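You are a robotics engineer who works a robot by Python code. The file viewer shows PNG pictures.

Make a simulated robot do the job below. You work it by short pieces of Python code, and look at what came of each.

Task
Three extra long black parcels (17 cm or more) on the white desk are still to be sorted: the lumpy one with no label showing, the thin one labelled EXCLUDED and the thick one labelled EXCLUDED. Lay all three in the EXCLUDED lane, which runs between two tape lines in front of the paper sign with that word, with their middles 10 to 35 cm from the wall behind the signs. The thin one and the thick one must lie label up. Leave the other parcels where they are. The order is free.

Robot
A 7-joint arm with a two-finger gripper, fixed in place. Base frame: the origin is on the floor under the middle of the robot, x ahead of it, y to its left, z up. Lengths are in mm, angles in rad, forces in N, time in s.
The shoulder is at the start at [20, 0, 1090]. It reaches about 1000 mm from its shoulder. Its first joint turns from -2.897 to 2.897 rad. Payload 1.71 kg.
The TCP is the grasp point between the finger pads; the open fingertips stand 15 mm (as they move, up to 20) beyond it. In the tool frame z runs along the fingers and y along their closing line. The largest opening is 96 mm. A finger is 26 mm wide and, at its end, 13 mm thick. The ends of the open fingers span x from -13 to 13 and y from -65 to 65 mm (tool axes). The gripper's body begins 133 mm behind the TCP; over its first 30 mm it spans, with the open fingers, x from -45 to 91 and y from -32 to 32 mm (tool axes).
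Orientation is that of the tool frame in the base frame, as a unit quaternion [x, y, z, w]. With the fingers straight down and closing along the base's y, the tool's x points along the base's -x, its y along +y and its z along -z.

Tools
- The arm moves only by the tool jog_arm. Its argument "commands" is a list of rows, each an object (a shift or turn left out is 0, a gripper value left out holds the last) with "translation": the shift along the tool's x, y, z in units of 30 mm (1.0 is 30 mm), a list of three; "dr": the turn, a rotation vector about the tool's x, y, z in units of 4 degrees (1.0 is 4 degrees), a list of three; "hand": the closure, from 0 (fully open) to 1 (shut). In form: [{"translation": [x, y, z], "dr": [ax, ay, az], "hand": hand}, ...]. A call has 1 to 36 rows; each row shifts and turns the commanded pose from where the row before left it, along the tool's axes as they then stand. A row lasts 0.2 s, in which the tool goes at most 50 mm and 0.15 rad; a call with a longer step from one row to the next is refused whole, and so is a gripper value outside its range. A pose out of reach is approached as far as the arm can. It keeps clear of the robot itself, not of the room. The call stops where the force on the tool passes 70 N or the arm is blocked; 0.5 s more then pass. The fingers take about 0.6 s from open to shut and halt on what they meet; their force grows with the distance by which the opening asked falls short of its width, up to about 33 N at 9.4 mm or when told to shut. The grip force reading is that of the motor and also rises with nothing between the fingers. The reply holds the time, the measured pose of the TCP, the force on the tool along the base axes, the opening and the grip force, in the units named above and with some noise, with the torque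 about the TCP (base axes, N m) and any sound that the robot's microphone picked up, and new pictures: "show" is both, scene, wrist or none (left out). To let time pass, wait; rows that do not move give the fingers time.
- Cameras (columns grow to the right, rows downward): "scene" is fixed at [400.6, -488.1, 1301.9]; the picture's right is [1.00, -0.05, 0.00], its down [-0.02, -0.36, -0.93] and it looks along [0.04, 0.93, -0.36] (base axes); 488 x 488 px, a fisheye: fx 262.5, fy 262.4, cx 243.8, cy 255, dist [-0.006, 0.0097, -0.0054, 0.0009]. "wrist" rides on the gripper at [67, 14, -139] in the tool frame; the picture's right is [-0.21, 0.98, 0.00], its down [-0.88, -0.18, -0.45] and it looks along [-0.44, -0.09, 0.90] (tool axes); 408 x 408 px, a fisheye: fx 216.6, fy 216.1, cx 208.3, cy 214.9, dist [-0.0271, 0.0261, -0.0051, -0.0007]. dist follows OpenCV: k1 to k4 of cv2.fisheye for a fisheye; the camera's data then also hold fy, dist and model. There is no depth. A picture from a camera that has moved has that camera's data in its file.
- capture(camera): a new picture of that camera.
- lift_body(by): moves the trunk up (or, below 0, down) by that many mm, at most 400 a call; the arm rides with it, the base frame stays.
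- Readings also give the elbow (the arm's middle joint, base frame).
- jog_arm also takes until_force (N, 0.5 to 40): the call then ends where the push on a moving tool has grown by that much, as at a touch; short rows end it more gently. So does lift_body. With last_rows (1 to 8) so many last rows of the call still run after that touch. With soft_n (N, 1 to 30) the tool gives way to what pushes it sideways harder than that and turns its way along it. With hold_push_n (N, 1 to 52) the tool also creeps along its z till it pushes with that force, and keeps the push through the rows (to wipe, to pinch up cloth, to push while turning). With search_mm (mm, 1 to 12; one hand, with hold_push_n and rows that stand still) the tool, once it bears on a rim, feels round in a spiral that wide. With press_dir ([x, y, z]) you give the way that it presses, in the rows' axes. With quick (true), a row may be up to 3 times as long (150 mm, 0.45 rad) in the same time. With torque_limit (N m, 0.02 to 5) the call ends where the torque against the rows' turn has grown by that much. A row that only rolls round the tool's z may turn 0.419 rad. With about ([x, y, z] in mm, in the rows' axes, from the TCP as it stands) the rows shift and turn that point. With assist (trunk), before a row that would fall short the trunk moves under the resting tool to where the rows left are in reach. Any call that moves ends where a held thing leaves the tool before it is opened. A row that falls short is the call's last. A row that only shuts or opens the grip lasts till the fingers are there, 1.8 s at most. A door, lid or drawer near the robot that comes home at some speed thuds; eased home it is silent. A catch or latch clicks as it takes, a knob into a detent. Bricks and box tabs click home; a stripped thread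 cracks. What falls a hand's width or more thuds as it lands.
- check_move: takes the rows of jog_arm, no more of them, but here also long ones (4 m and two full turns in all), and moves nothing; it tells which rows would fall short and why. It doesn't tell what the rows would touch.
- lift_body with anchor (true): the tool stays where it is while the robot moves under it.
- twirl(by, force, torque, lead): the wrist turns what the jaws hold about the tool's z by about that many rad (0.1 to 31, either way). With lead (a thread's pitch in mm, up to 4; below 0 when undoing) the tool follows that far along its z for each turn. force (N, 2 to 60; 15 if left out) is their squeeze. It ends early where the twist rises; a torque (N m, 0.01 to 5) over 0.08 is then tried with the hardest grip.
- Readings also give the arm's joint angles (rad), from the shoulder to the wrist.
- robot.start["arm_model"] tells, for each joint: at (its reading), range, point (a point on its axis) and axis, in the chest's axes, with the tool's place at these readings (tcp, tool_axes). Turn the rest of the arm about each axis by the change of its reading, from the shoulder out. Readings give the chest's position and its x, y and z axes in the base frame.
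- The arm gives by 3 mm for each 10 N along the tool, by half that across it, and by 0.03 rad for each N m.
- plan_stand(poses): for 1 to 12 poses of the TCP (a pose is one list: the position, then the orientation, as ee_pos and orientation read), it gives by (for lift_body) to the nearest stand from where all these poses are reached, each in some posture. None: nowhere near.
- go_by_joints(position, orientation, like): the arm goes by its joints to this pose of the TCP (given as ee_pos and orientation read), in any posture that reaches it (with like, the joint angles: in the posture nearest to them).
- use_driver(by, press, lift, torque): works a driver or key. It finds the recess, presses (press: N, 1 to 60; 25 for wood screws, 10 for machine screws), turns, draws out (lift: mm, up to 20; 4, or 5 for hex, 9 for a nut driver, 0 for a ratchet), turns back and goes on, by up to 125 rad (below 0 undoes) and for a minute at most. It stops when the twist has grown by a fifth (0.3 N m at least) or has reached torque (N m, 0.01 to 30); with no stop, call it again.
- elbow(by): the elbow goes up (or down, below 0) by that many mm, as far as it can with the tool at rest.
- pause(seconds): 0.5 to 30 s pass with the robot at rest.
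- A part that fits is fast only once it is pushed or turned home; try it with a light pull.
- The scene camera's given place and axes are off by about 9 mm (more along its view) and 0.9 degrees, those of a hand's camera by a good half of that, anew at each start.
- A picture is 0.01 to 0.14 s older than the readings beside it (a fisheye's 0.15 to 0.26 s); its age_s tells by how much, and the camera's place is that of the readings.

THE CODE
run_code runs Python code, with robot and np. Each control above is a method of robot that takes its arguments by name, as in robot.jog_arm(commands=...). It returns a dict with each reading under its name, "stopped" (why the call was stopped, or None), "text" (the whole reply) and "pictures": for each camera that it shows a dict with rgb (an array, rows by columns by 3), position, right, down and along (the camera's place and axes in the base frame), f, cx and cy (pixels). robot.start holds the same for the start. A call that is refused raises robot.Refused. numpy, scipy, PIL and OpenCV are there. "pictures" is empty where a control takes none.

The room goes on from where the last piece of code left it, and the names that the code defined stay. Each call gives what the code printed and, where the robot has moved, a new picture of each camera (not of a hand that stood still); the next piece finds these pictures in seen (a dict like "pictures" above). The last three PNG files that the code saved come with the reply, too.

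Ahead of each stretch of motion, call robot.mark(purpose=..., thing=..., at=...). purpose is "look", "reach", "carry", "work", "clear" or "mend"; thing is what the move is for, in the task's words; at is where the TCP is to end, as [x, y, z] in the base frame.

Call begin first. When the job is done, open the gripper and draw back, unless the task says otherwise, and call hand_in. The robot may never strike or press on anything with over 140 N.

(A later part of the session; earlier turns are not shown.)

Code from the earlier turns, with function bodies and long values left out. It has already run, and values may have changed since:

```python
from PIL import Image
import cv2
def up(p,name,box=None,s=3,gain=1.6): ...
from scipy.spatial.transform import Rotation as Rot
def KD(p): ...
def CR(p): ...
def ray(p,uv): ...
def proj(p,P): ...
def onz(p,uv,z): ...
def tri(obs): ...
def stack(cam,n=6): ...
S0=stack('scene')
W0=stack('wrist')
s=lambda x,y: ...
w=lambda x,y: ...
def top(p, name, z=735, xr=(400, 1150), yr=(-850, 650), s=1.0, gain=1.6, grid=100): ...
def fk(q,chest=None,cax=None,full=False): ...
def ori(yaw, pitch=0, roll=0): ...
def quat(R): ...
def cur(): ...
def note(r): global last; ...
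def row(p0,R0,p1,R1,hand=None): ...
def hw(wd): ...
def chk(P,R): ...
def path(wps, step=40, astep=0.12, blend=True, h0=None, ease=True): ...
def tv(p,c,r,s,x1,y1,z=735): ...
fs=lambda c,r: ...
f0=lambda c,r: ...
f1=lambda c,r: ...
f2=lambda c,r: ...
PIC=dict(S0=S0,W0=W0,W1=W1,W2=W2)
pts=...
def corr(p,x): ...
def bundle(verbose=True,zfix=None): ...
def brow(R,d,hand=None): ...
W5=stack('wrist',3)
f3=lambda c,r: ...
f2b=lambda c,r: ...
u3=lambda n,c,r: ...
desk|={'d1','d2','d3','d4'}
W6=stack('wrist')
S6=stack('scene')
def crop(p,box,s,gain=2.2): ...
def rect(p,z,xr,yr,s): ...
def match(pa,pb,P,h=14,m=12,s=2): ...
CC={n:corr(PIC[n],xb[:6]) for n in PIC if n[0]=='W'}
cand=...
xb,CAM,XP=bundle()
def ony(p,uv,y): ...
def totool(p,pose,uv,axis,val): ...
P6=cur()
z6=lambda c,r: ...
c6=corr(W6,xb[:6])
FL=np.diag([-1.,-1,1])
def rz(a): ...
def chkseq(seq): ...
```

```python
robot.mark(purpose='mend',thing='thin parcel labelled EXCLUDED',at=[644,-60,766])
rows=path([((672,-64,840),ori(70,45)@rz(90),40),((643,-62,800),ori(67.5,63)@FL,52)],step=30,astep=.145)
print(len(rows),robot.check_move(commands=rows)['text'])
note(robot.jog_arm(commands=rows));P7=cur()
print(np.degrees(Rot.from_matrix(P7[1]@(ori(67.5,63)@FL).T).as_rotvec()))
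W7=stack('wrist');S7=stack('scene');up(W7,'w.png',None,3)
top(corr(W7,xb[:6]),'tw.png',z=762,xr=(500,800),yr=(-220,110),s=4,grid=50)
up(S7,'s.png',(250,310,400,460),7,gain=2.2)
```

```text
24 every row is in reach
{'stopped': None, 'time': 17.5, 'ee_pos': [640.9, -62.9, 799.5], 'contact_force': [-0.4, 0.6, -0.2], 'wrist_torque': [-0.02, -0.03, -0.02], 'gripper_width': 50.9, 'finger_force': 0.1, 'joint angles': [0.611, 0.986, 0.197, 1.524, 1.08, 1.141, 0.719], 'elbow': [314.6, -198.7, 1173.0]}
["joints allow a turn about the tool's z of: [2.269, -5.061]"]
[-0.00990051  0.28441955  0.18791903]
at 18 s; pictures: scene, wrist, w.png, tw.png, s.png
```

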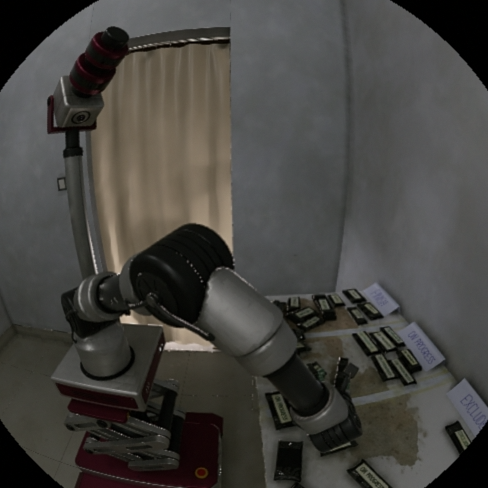

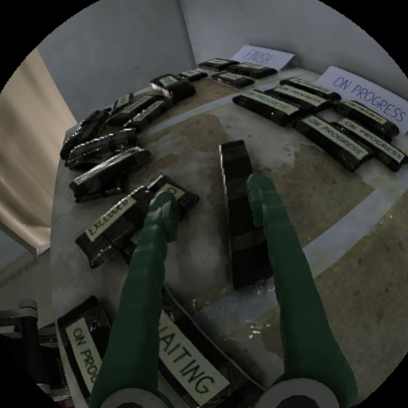

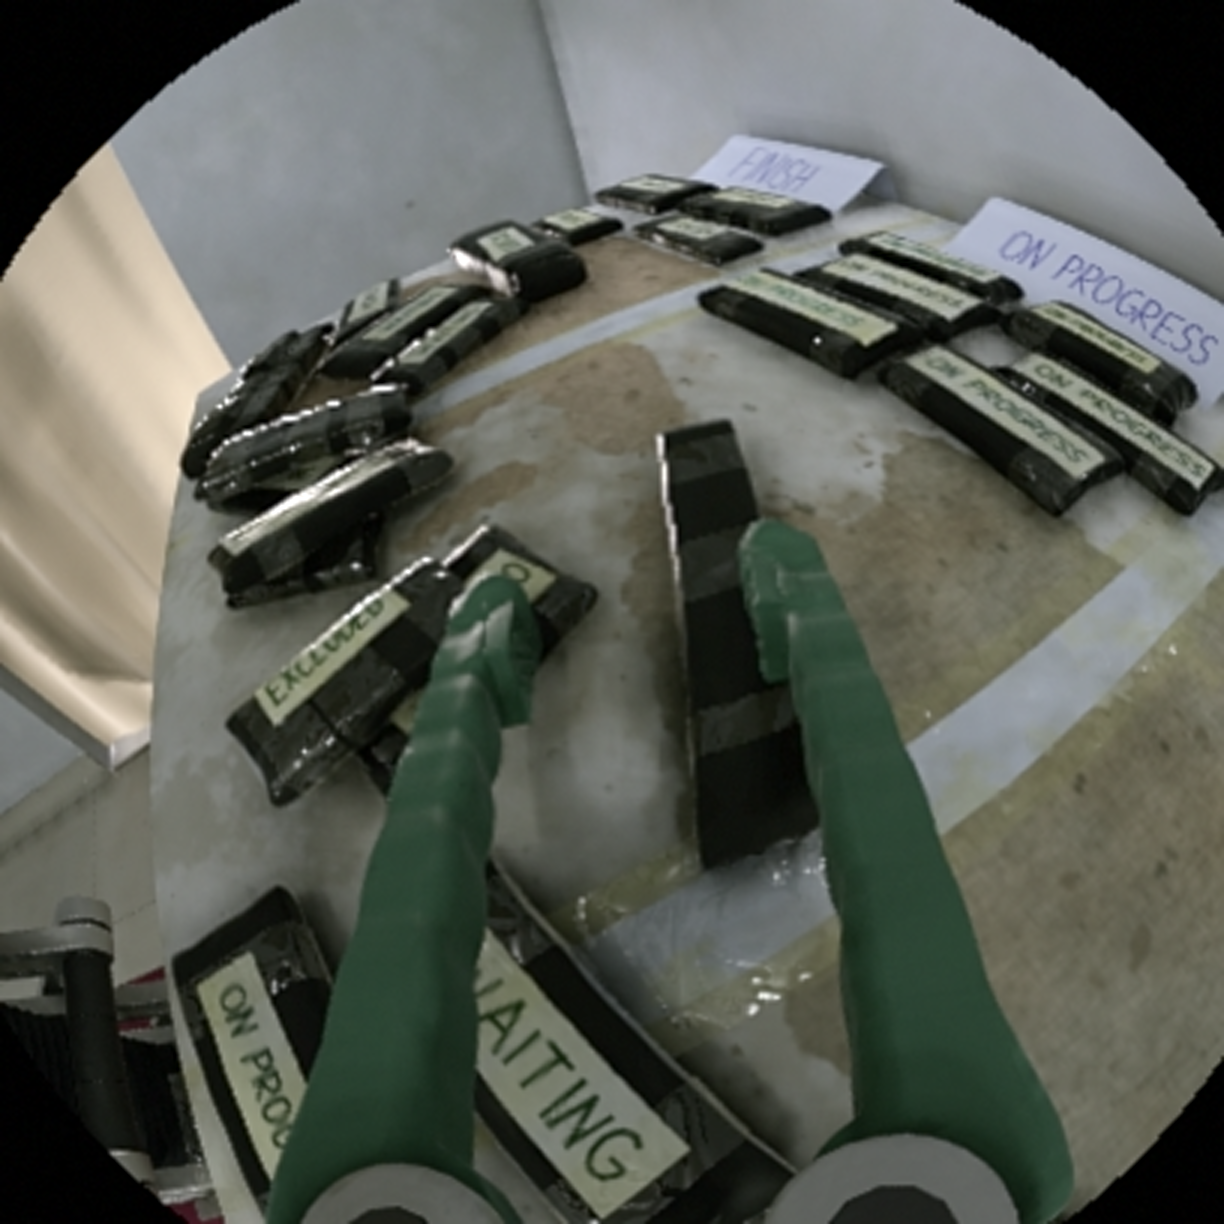

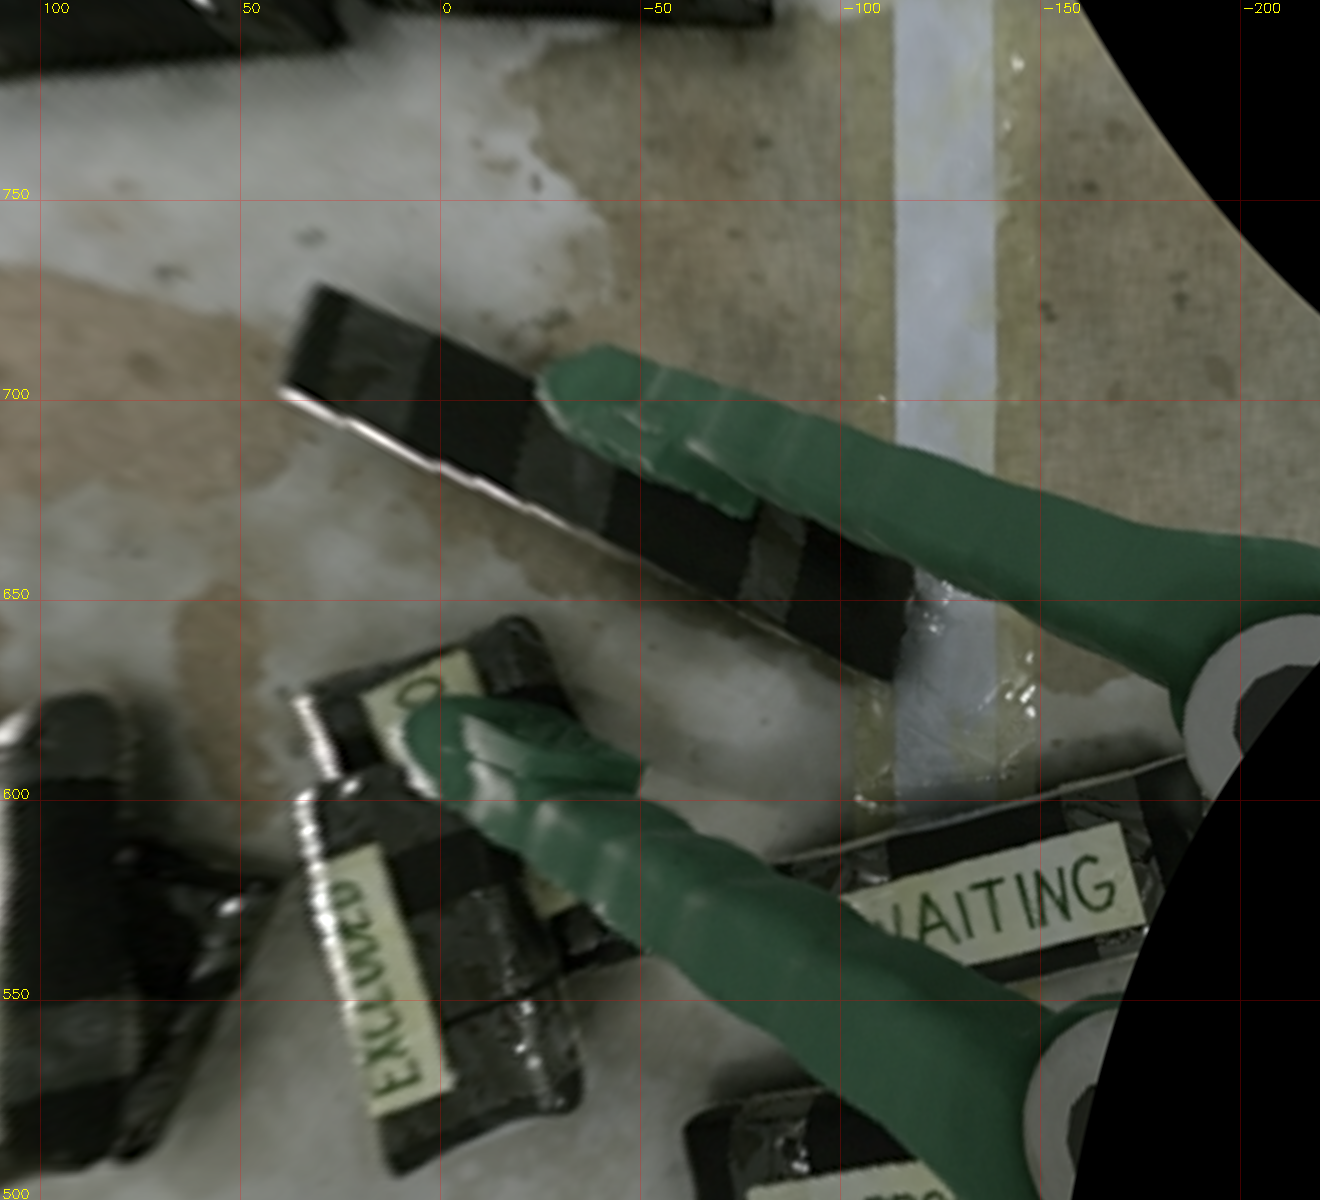

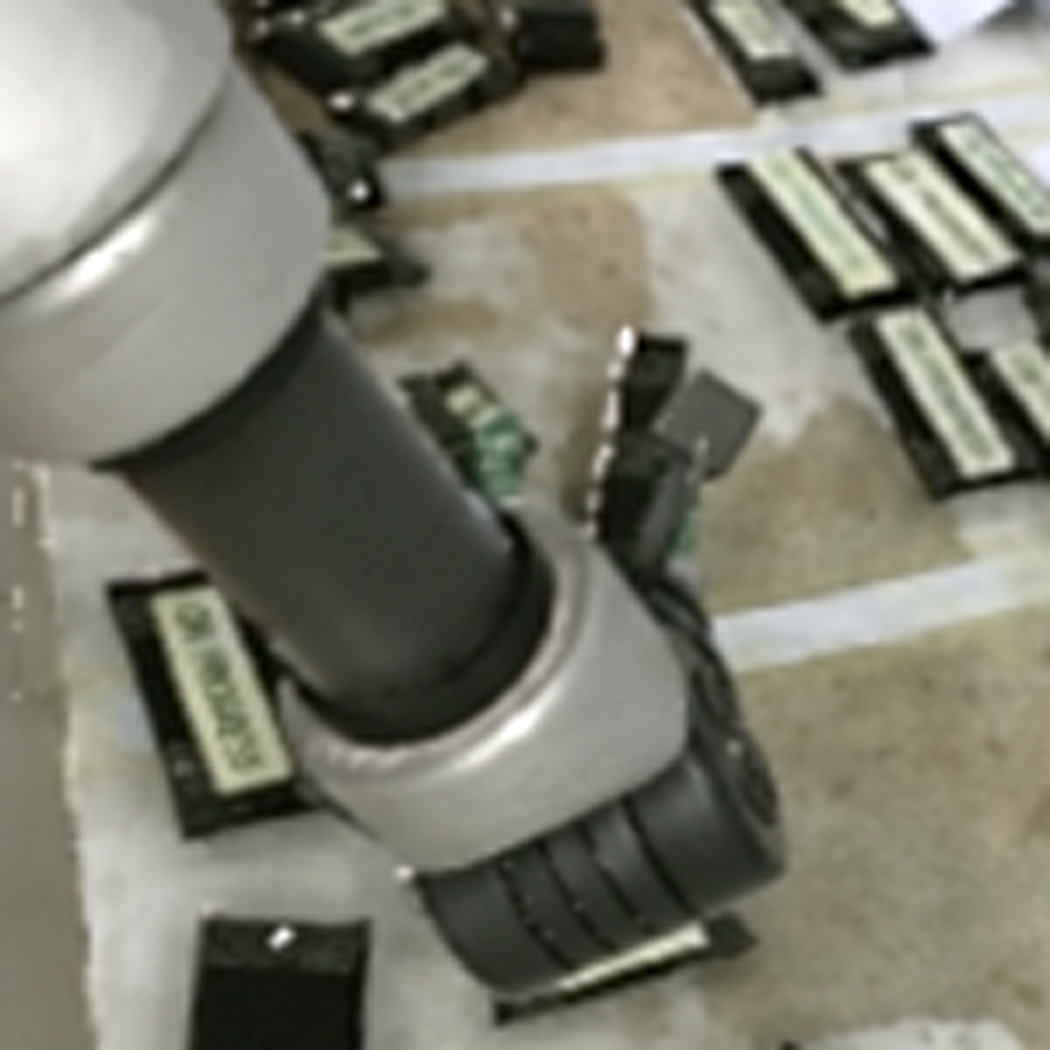

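```python
note(robot.pause(seconds=1))
W8=stack('wrist');S8=stack('scene')
top(corr(W8,xb[:6]),'tw.png',z=762,xr=(560,800),yr=(-180,80),s=5,grid=50,gain=2.2)
Image.fromarray(np.hstack([crop(q,(300,335,380,415),6) for q in(S6,S7,S8)])).save('a.png')
Image.fromarray(crop(W8,(180,125,300,305),7,3)).save('b.png')
```

```text
{'stopped': None, 'time': 18.5, 'ee_pos': [641.0, -62.9, 799.6], 'contact_force': [0.1, -0.6, 0.5], 'wrist_torque': [0.0, 0.02, 0.01], 'gripper_width': 50.9, 'finger_force': 0.0, 'joint angles': [0.611, 0.986, 0.197, 1.524, 1.08, 1.141, 0.719], 'elbow': [314.6, -198.7, 1173.0]}
['mean force: [0.11, 0.04, -0.08]']
at 19 s; pictures: scene, wrist, tw.png, a.png, b.png
```

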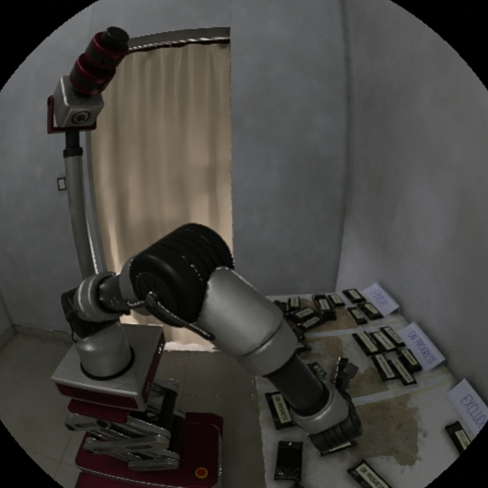

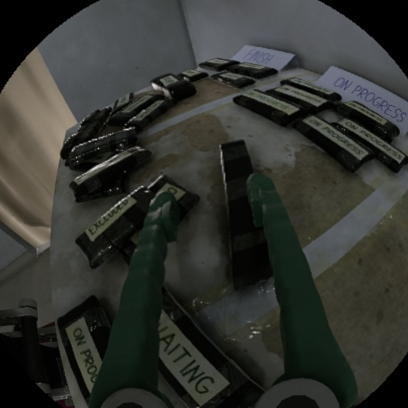

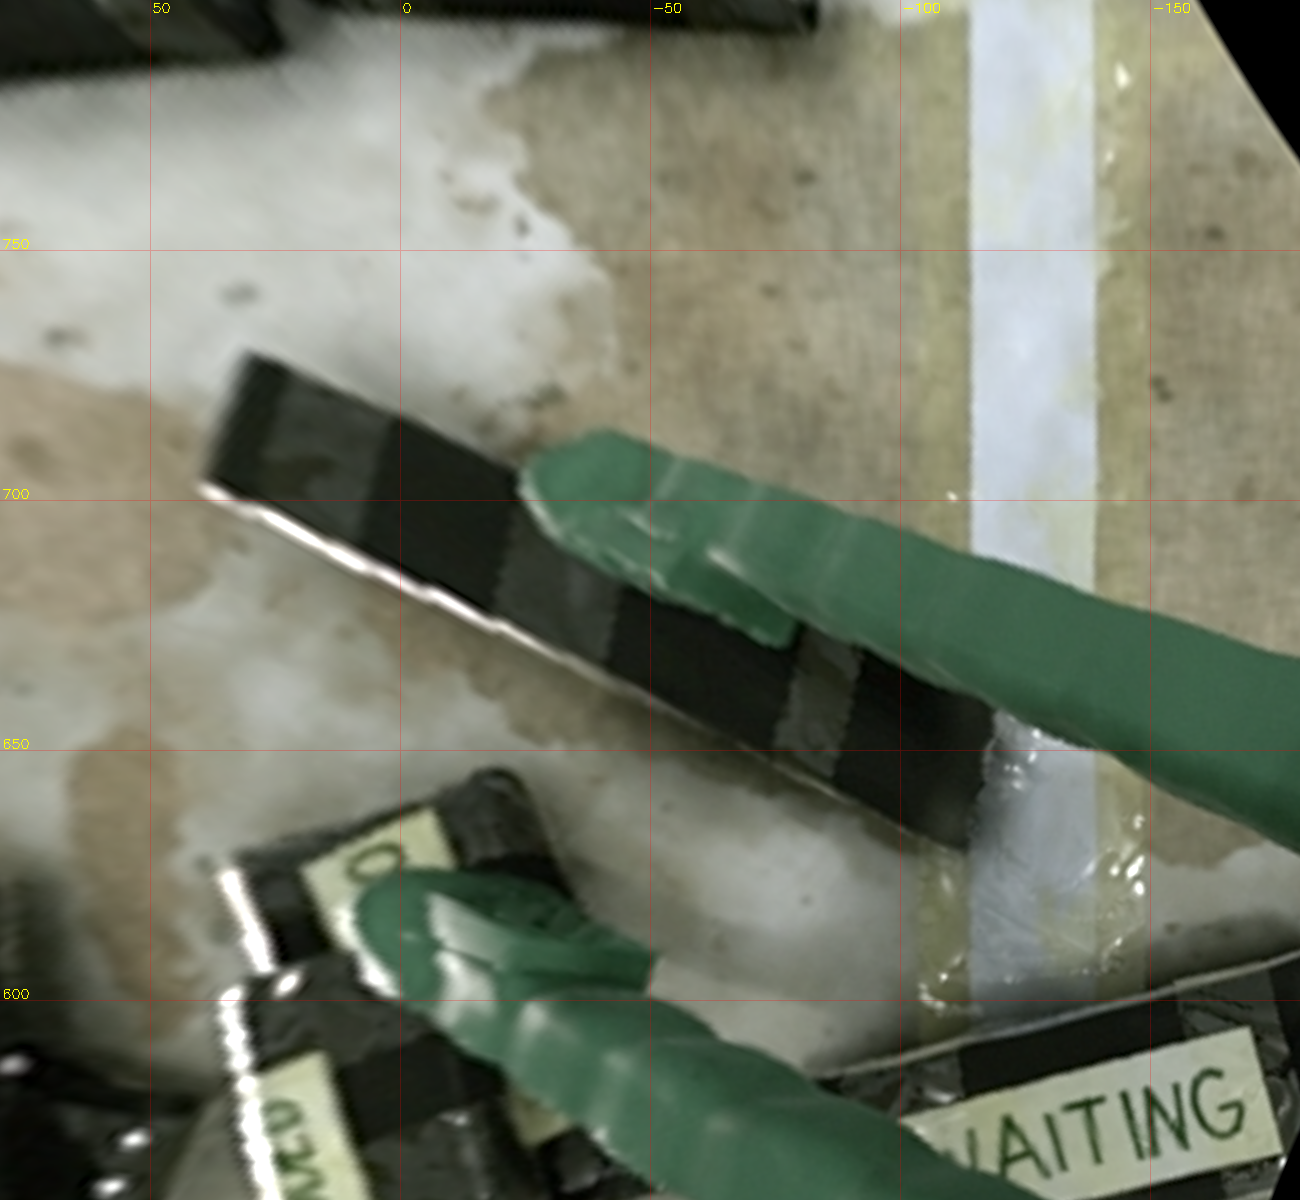

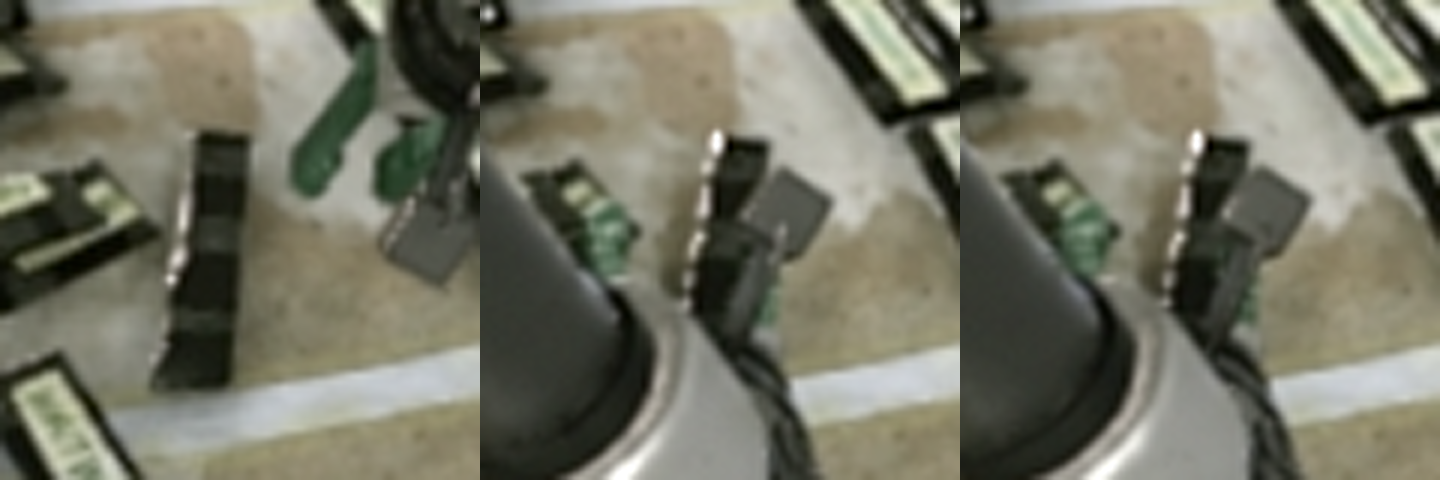

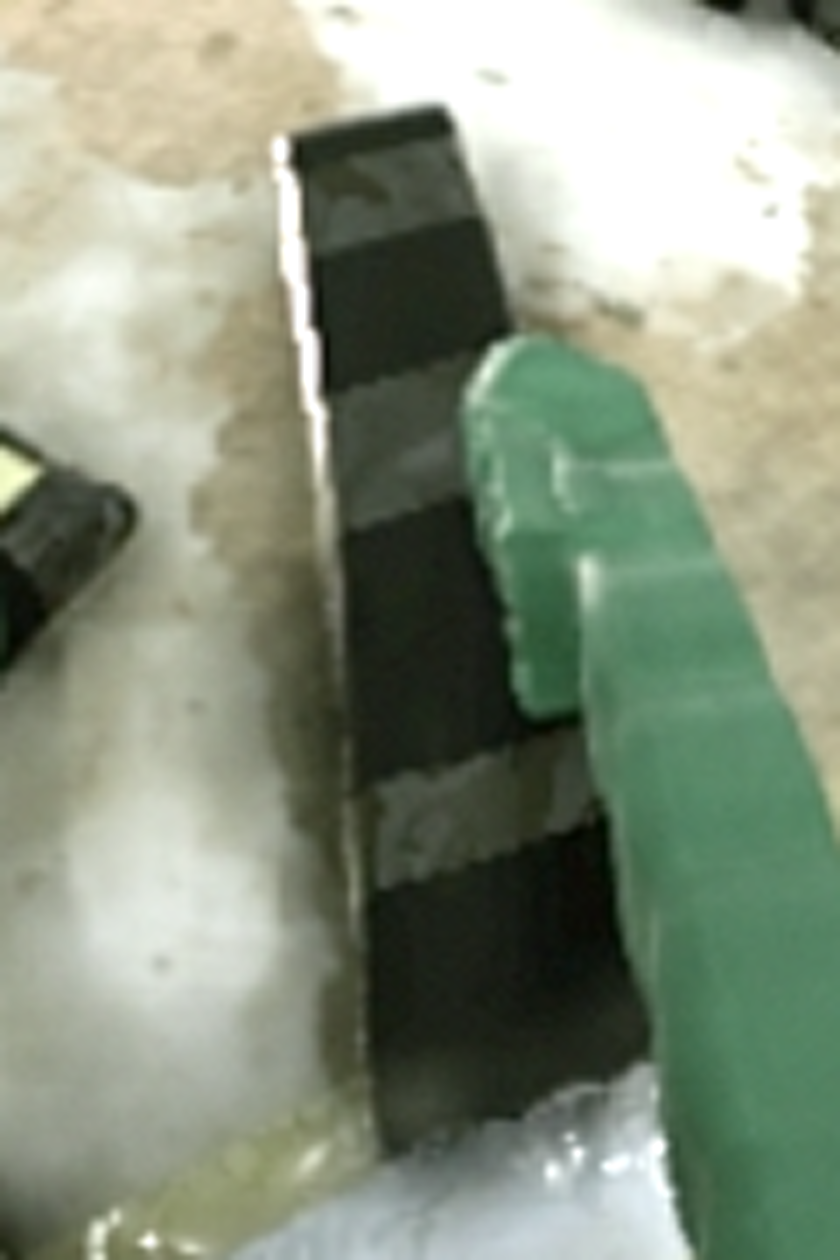

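```python
robot.mark(purpose='mend',thing='thin parcel labelled EXCLUDED',at=[666,-73,766])
Rg=ori(64.7,63)@FL
rows=path([((665.5,-73,789),Rg),((666,-73,776),Rg)],step=14,astep=.05)
note(robot.jog_arm(commands=rows))
W9=stack('wrist',3);P9=cur()
p,R=cur()
note(robot.jog_arm(commands=[brow(R,[0,0,-2.5])]*7,until_force=2))
W10=stack('wrist',3);P10=cur();up(W10,'w.png',None,3)
top(corr(W10,xb[:6]),'tw.png',z=762,xr=(560,800),yr=(-180,80),s=5,grid=50,gain=2.2)
```

```text
{'stopped': None, 'time': 19.8, 'ee_pos': [666.8, -71.1, 776.8], 'contact_force': [0.3, 0.1, -0.8], 'wrist_torque': [-0.06, 0.01, -0.01], 'gripper_width': 50.9, 'finger_force': 0.1, 'joint angles': [0.602, 1.054, 0.199, 1.447, 1.108, 1.11, 0.733], 'elbow': [328.6, -205.1, 1145.5]}
["joints allow a turn about the tool's z of: [2.269, -5.061]"]
{'stopped': "stopped in row 5: the force on the tool changed by as much as was asked; the commanded pose now lies on the row's line, as far along as the tool got", 'time': 21.3, 'ee_pos': [667.2, -74.3, 768.1], 'contact_force': [0.1, -0.2, 1.3], 'wrist_torque': [-0.01, -0.06, -0.01], 'gripper_width': 50.9, 'finger_force': 0.4, 'joint angles': [0.602, 1.072, 0.199, 1.436, 1.108, 1.107, 0.726], 'elbow': [332.3, -201.3, 1139.8]}
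["joints allow a turn about the tool's z of: [2.269, -5.061]", "stopped in row 5: the force on the tool changed by as much as was asked; the commanded pose now lies on the row's line, as far along as the tool got"]
at 21 s; pictures: scene, wrist, w.png, tw.png
```

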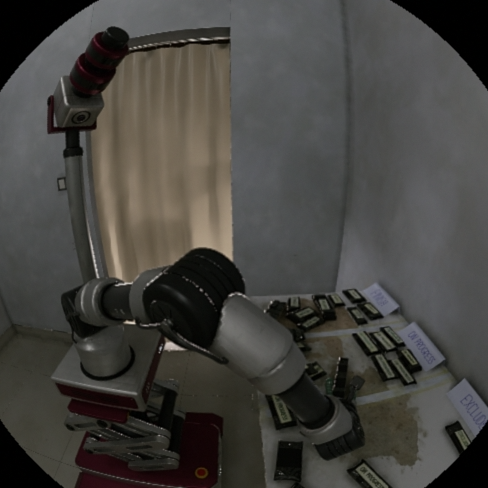

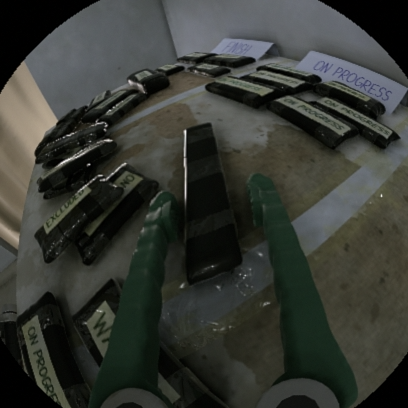

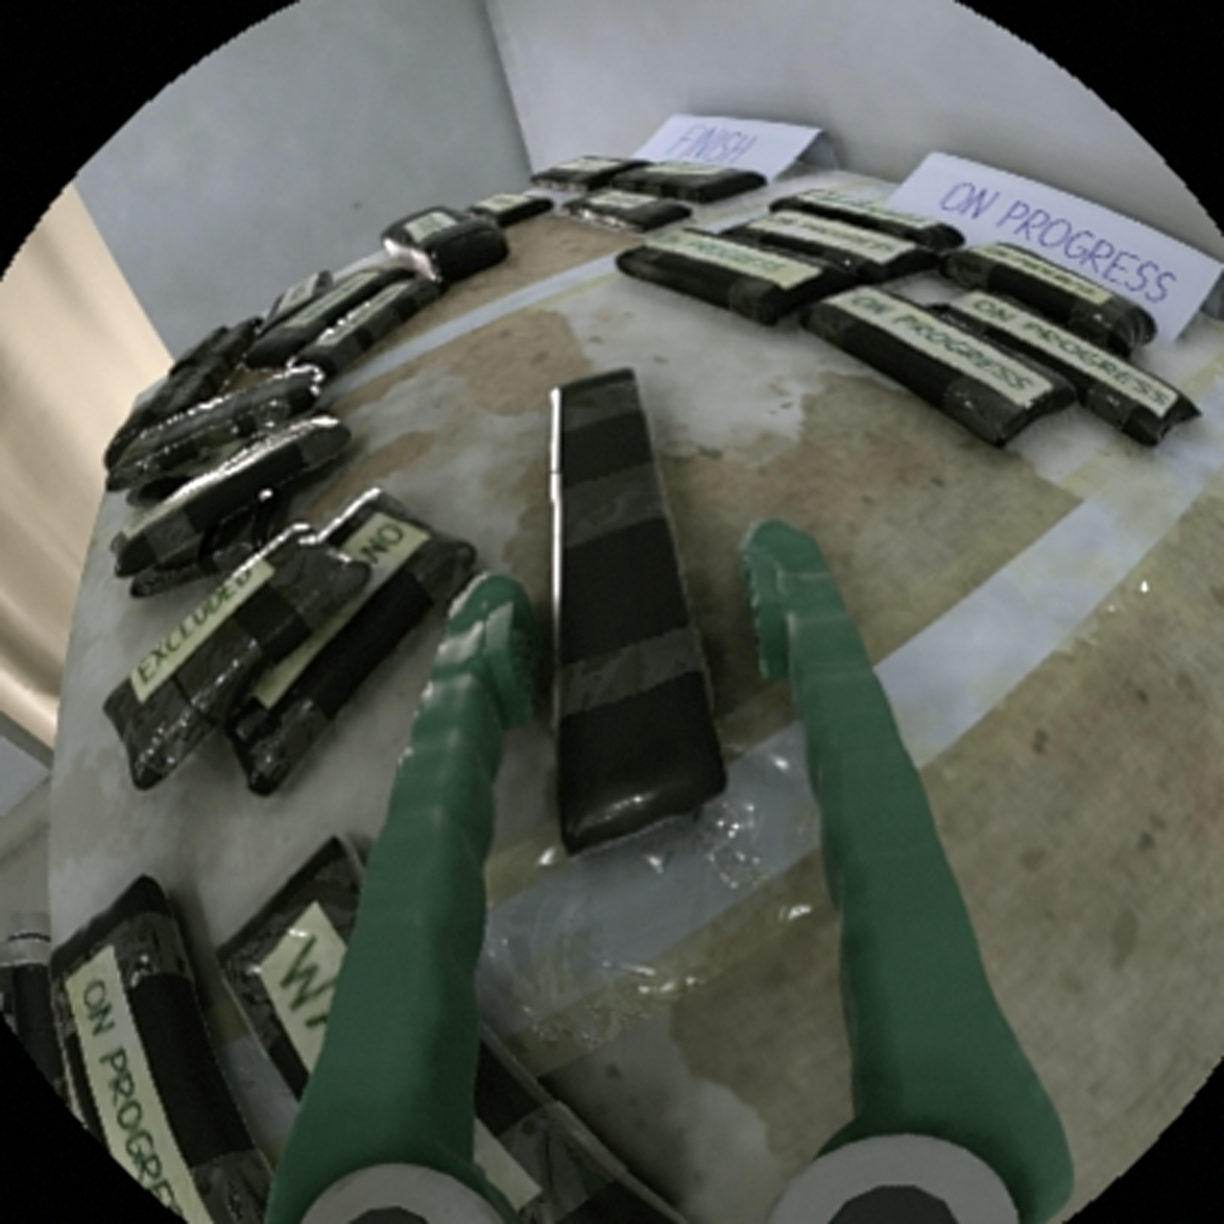

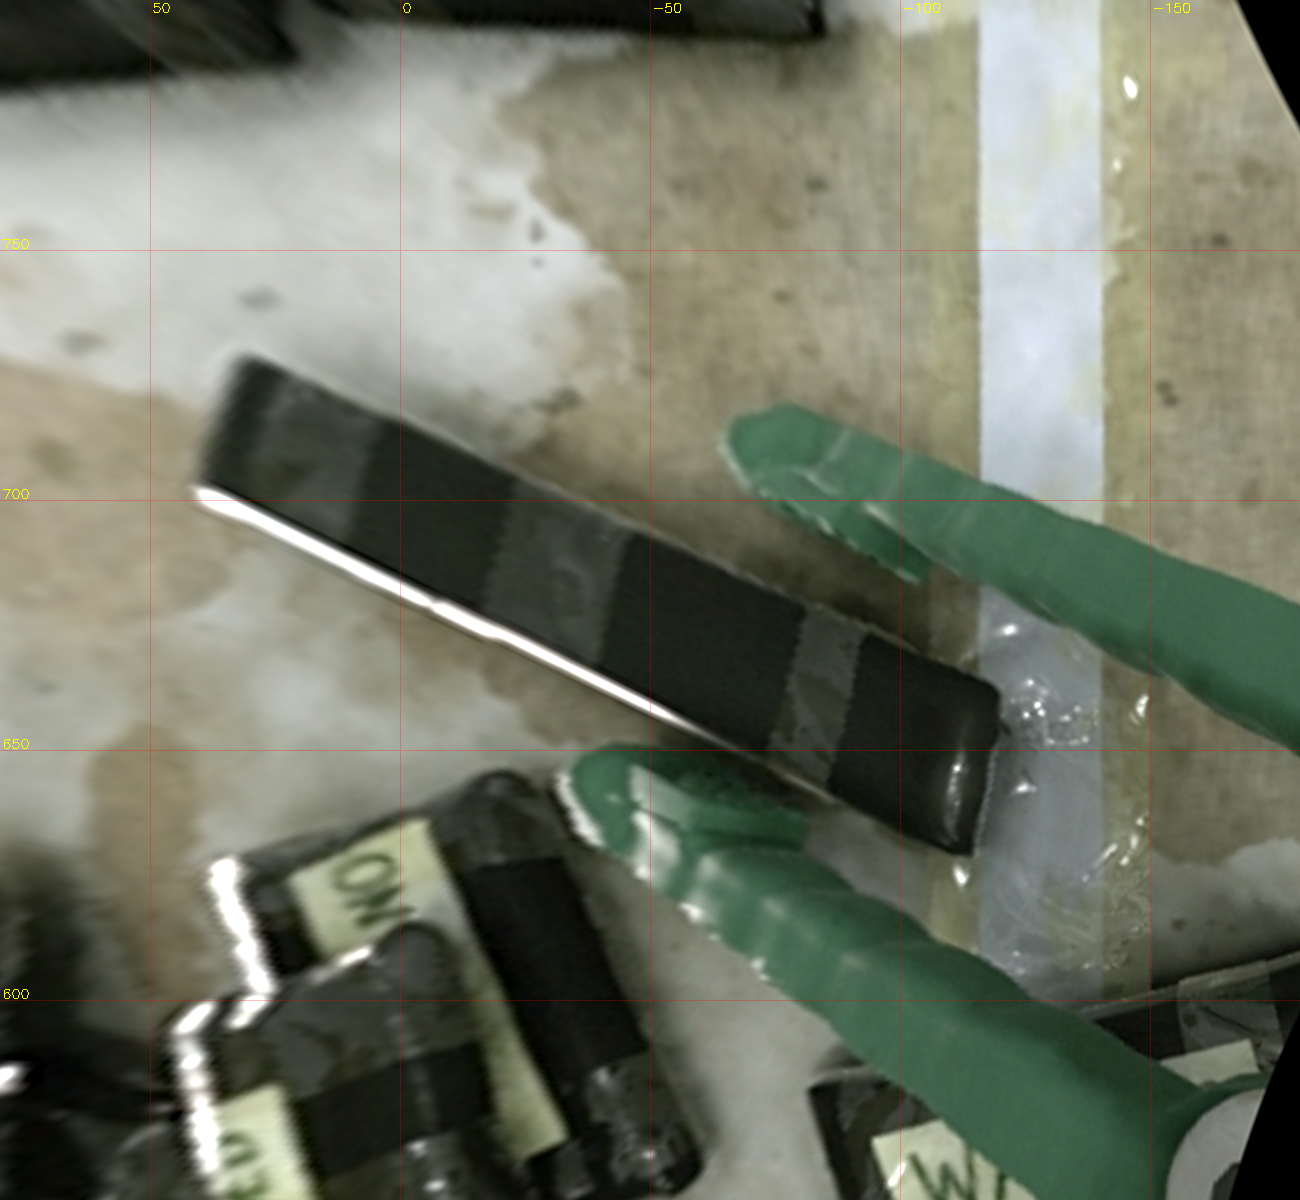

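```python
note(robot.jog_arm(commands=[{'hand':hw(38)},{'hand':hw(28.5)},{},{}]))
W11=stack('wrist',3);P11=cur()
Image.fromarray(crop(W11,(135,110,295,300),6,2.8)).save('b.png')
```

```text
{'stopped': None, 'time': 23.0, 'ee_pos': [666.5, -72.3, 768.3], 'contact_force': [0.1, 0.1, 0.3], 'wrist_torque': [-0.01, -0.03, -0.02], 'gripper_width': 33.8, 'finger_force': 12.2, 'joint angles': [0.606, 1.072, 0.201, 1.44, 1.112, 1.105, 0.723], 'elbow': [330.8, -206.1, 1136.8]}
['mean force: [-0.26, -0.09, 0.93]', "joints allow a turn about the tool's z of: [2.269, -5.061]"]
at 23 s; pictures: scene, wrist, b.png
```

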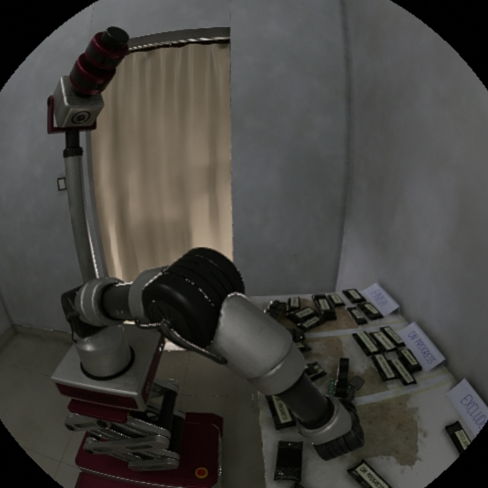

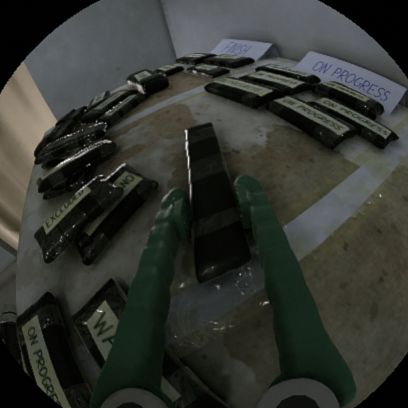

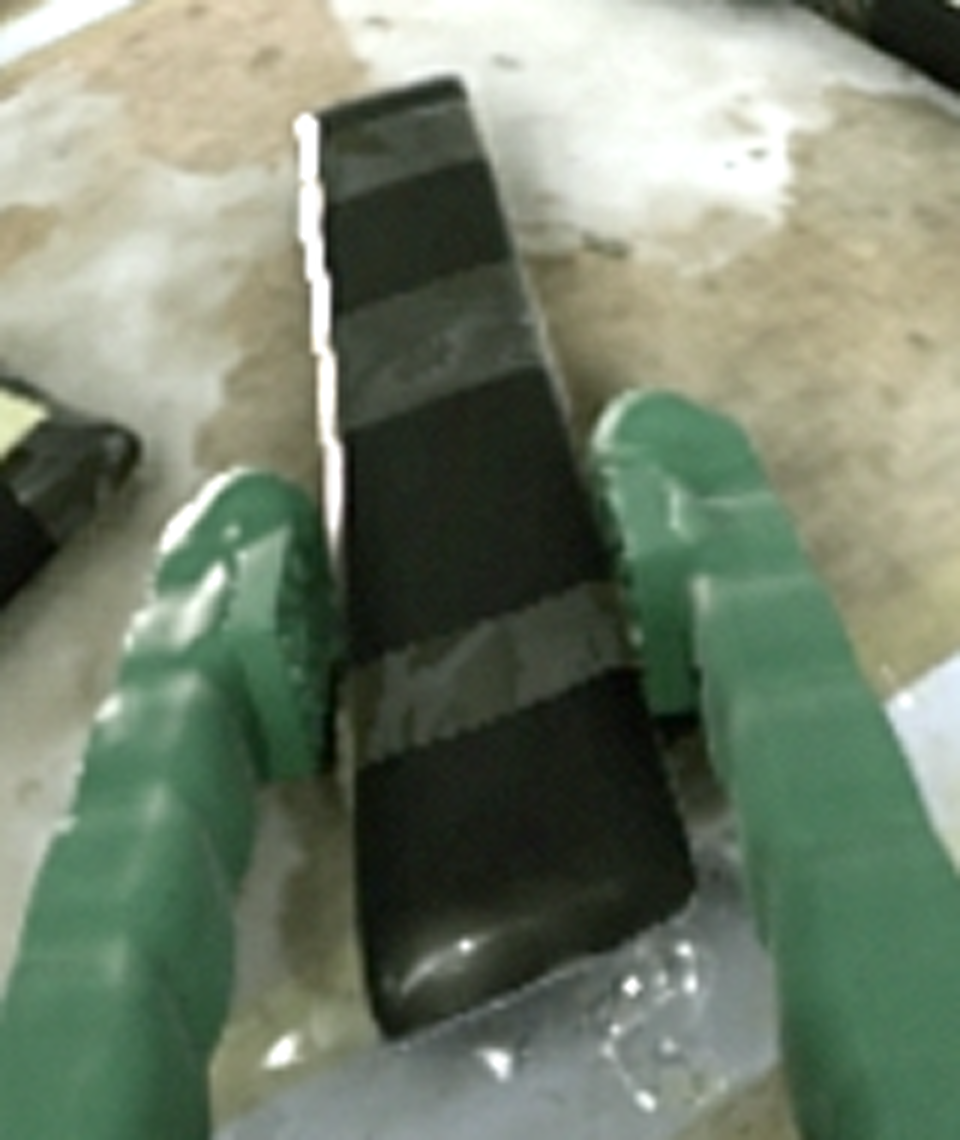

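```python
robot.mark(purpose='mend',thing='thin parcel labelled EXCLUDED',at=[815,-180,770])
p,R=cur()
note(robot.jog_arm(commands=[brow(R,[0,0,4]),brow(R,[1,-1,8]),brow(R,[2,-2,8])]))
W12=stack('wrist',3)
note(robot.pause(seconds=1.0))
W13=stack('wrist',3)
Image.fromarray(np.hstack([crop(q,(160,110,275,300),4,2.8) for q in(W11,W12,W13)])).save('b.png')
```

```text
{'stopped': None, 'time': 23.8, 'ee_pos': [670.1, -75.2, 786.3], 'contact_force': [-0.4, 0.4, 0.0], 'wrist_torque': [-0.04, -0.02, 0.03], 'gripper_width': 33.8, 'finger_force': 13.3, 'joint angles': [0.602, 1.042, 0.197, 1.435, 1.101, 1.121, 0.757], 'elbow': [327.2, -201.0, 1147.5]}
["joints allow a turn about the tool's z of: [2.269, -5.061]"]
{'stopped': None, 'time': 24.8, 'ee_pos': [670.2, -75.2, 786.1], 'contact_force': [-0.1, 0.2, -0.8], 'wrist_torque': [0.01, 0.0, -0.03], 'gripper_width': 33.8, 'finger_force': 13.3, 'joint angles': [0.604, 1.044, 0.197, 1.435, 1.103, 1.121, 0.756], 'elbow': [327.2, -201.0, 1147.5]}
['mean force: [0.03, 0.02, 0.0]']
at 25 s; pictures: scene, wrist, b.png
```

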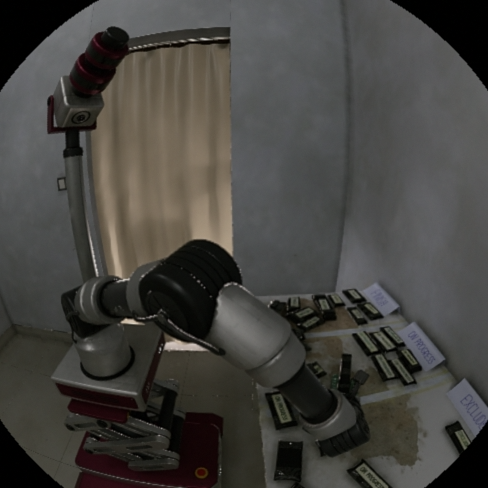

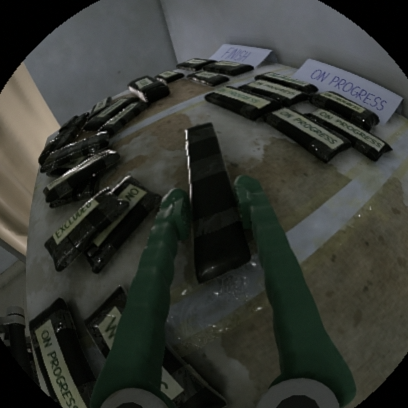

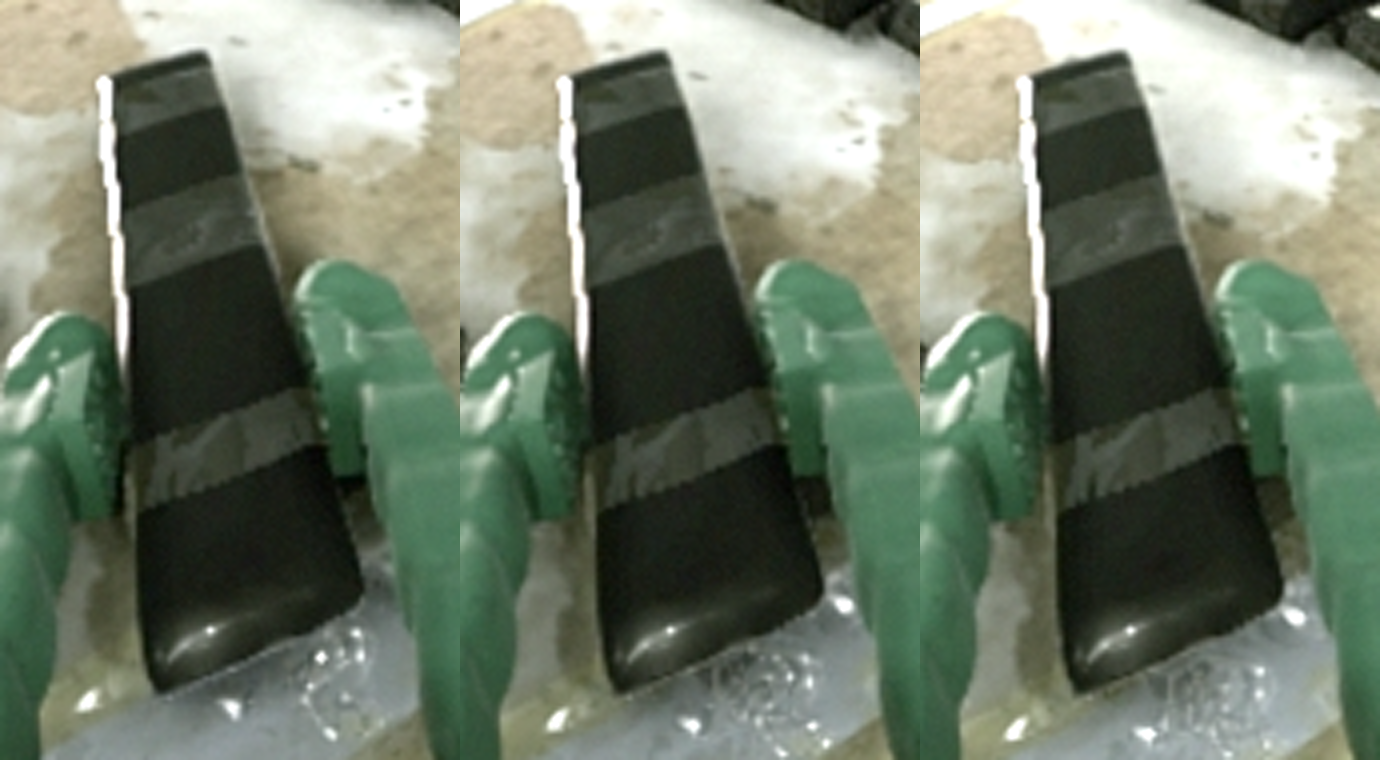

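```python
rows=path([((700,-105,830),ori(54,65)@rz(160)),((760,-160,858),ori(30,70)@rz(90)),((826,-182,862),ori(2,75)@rz(6)),((828,-182,845),ori(0,75))],step=25,astep=.13)
print(len(rows),robot.check_move(commands=rows)['text'])
# clearance of the parcel's far end along the way
p,R=cur();E=P11[1].T@(np.array([715,36,759.])-P11[0]);print(E)
for r_ in rows:
    p=p+R@np.array(r_['translation'])*30;R=R@Rot.from_rotvec(np.radians(np.array(r_['dr'])*4)).as_matrix()
    print((p+R@E).round(0),(p+R@[91,14,-133]).round(0),end=';')
note(robot.jog_arm(commands=rows));P14=cur()
W14=stack('wrist',3);S14=stack('scene',3)
up(W14,'w.png',None,3);up(S14,'s.png',(290,300,470,470),6,gain=2.2)
```

```text
24 every row is in reach
[ 45.5612386   -2.39302217 109.93669534]
[726.  26. 786.] [ 647. -153.  937.];[740.  13. 804.] [ 642. -157.  954.];[754.   1. 819.] [ 636. -160.  966.];[761.  -6. 820.] [ 632. -156.  969.];[768. -13. 819.] [ 627. -151.  969.];[776. -21. 818.] [ 622. -147.  966.];[784. -28. 817.] [ 618. -143.  961.];[792. -36. 817.] [ 614. -141.  955.];[800. -45. 817.] [ 612. -139.  947.];[809. -53. 817.] [ 610. -139.  937.];[818. -62. 817.] [ 610. -140.  926.];[827. -70. 816.] [ 611. -140.  915.];[835. -78. 809.] [ 615. -137.  906.];[843. -86. 803.] [ 619. -134.  897.];[851. -95. 797.] [ 624. -132.  887.];[ 860. -105.  792.] [ 629. -132.  877.];[ 869. -115.  788.] [ 634. -133.  866.];[ 877. -125.  786.] [ 640. -136.  856.];[ 886. -136.  784.] [ 646. -139.  845.];[ 896. -147.  784.] [ 653. -144.  835.];[ 905. -158.  785.] [ 660. -151.  825.];[ 914. -169.  787.] [ 668. -158.  816.];[ 921. -179.  782.] [ 674. -165.  803.];[ 922. -184.  773.] [ 676. -168.  792.];{'stopped': None, 'time': 30.7, 'ee_pos': [828.2, -181.4, 844.8], 'contact_force': [0.1, 0.1, 0.2], 'wrist_torque': [-0.03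, 0.02, -0.01], 'gripper_width': 33.8, 'finger_force': 13.4, 'joint angles': [0.25, 0.96, -0.106, 1.587, 2.686, 0.798, -2.796], 'elbow': [358.5, -91.2, 1176.1]}
["joints allow a turn about the tool's z of: [6.283, -1.222]"]
at 31 s; pictures: scene, wrist, w.png, s.png
```

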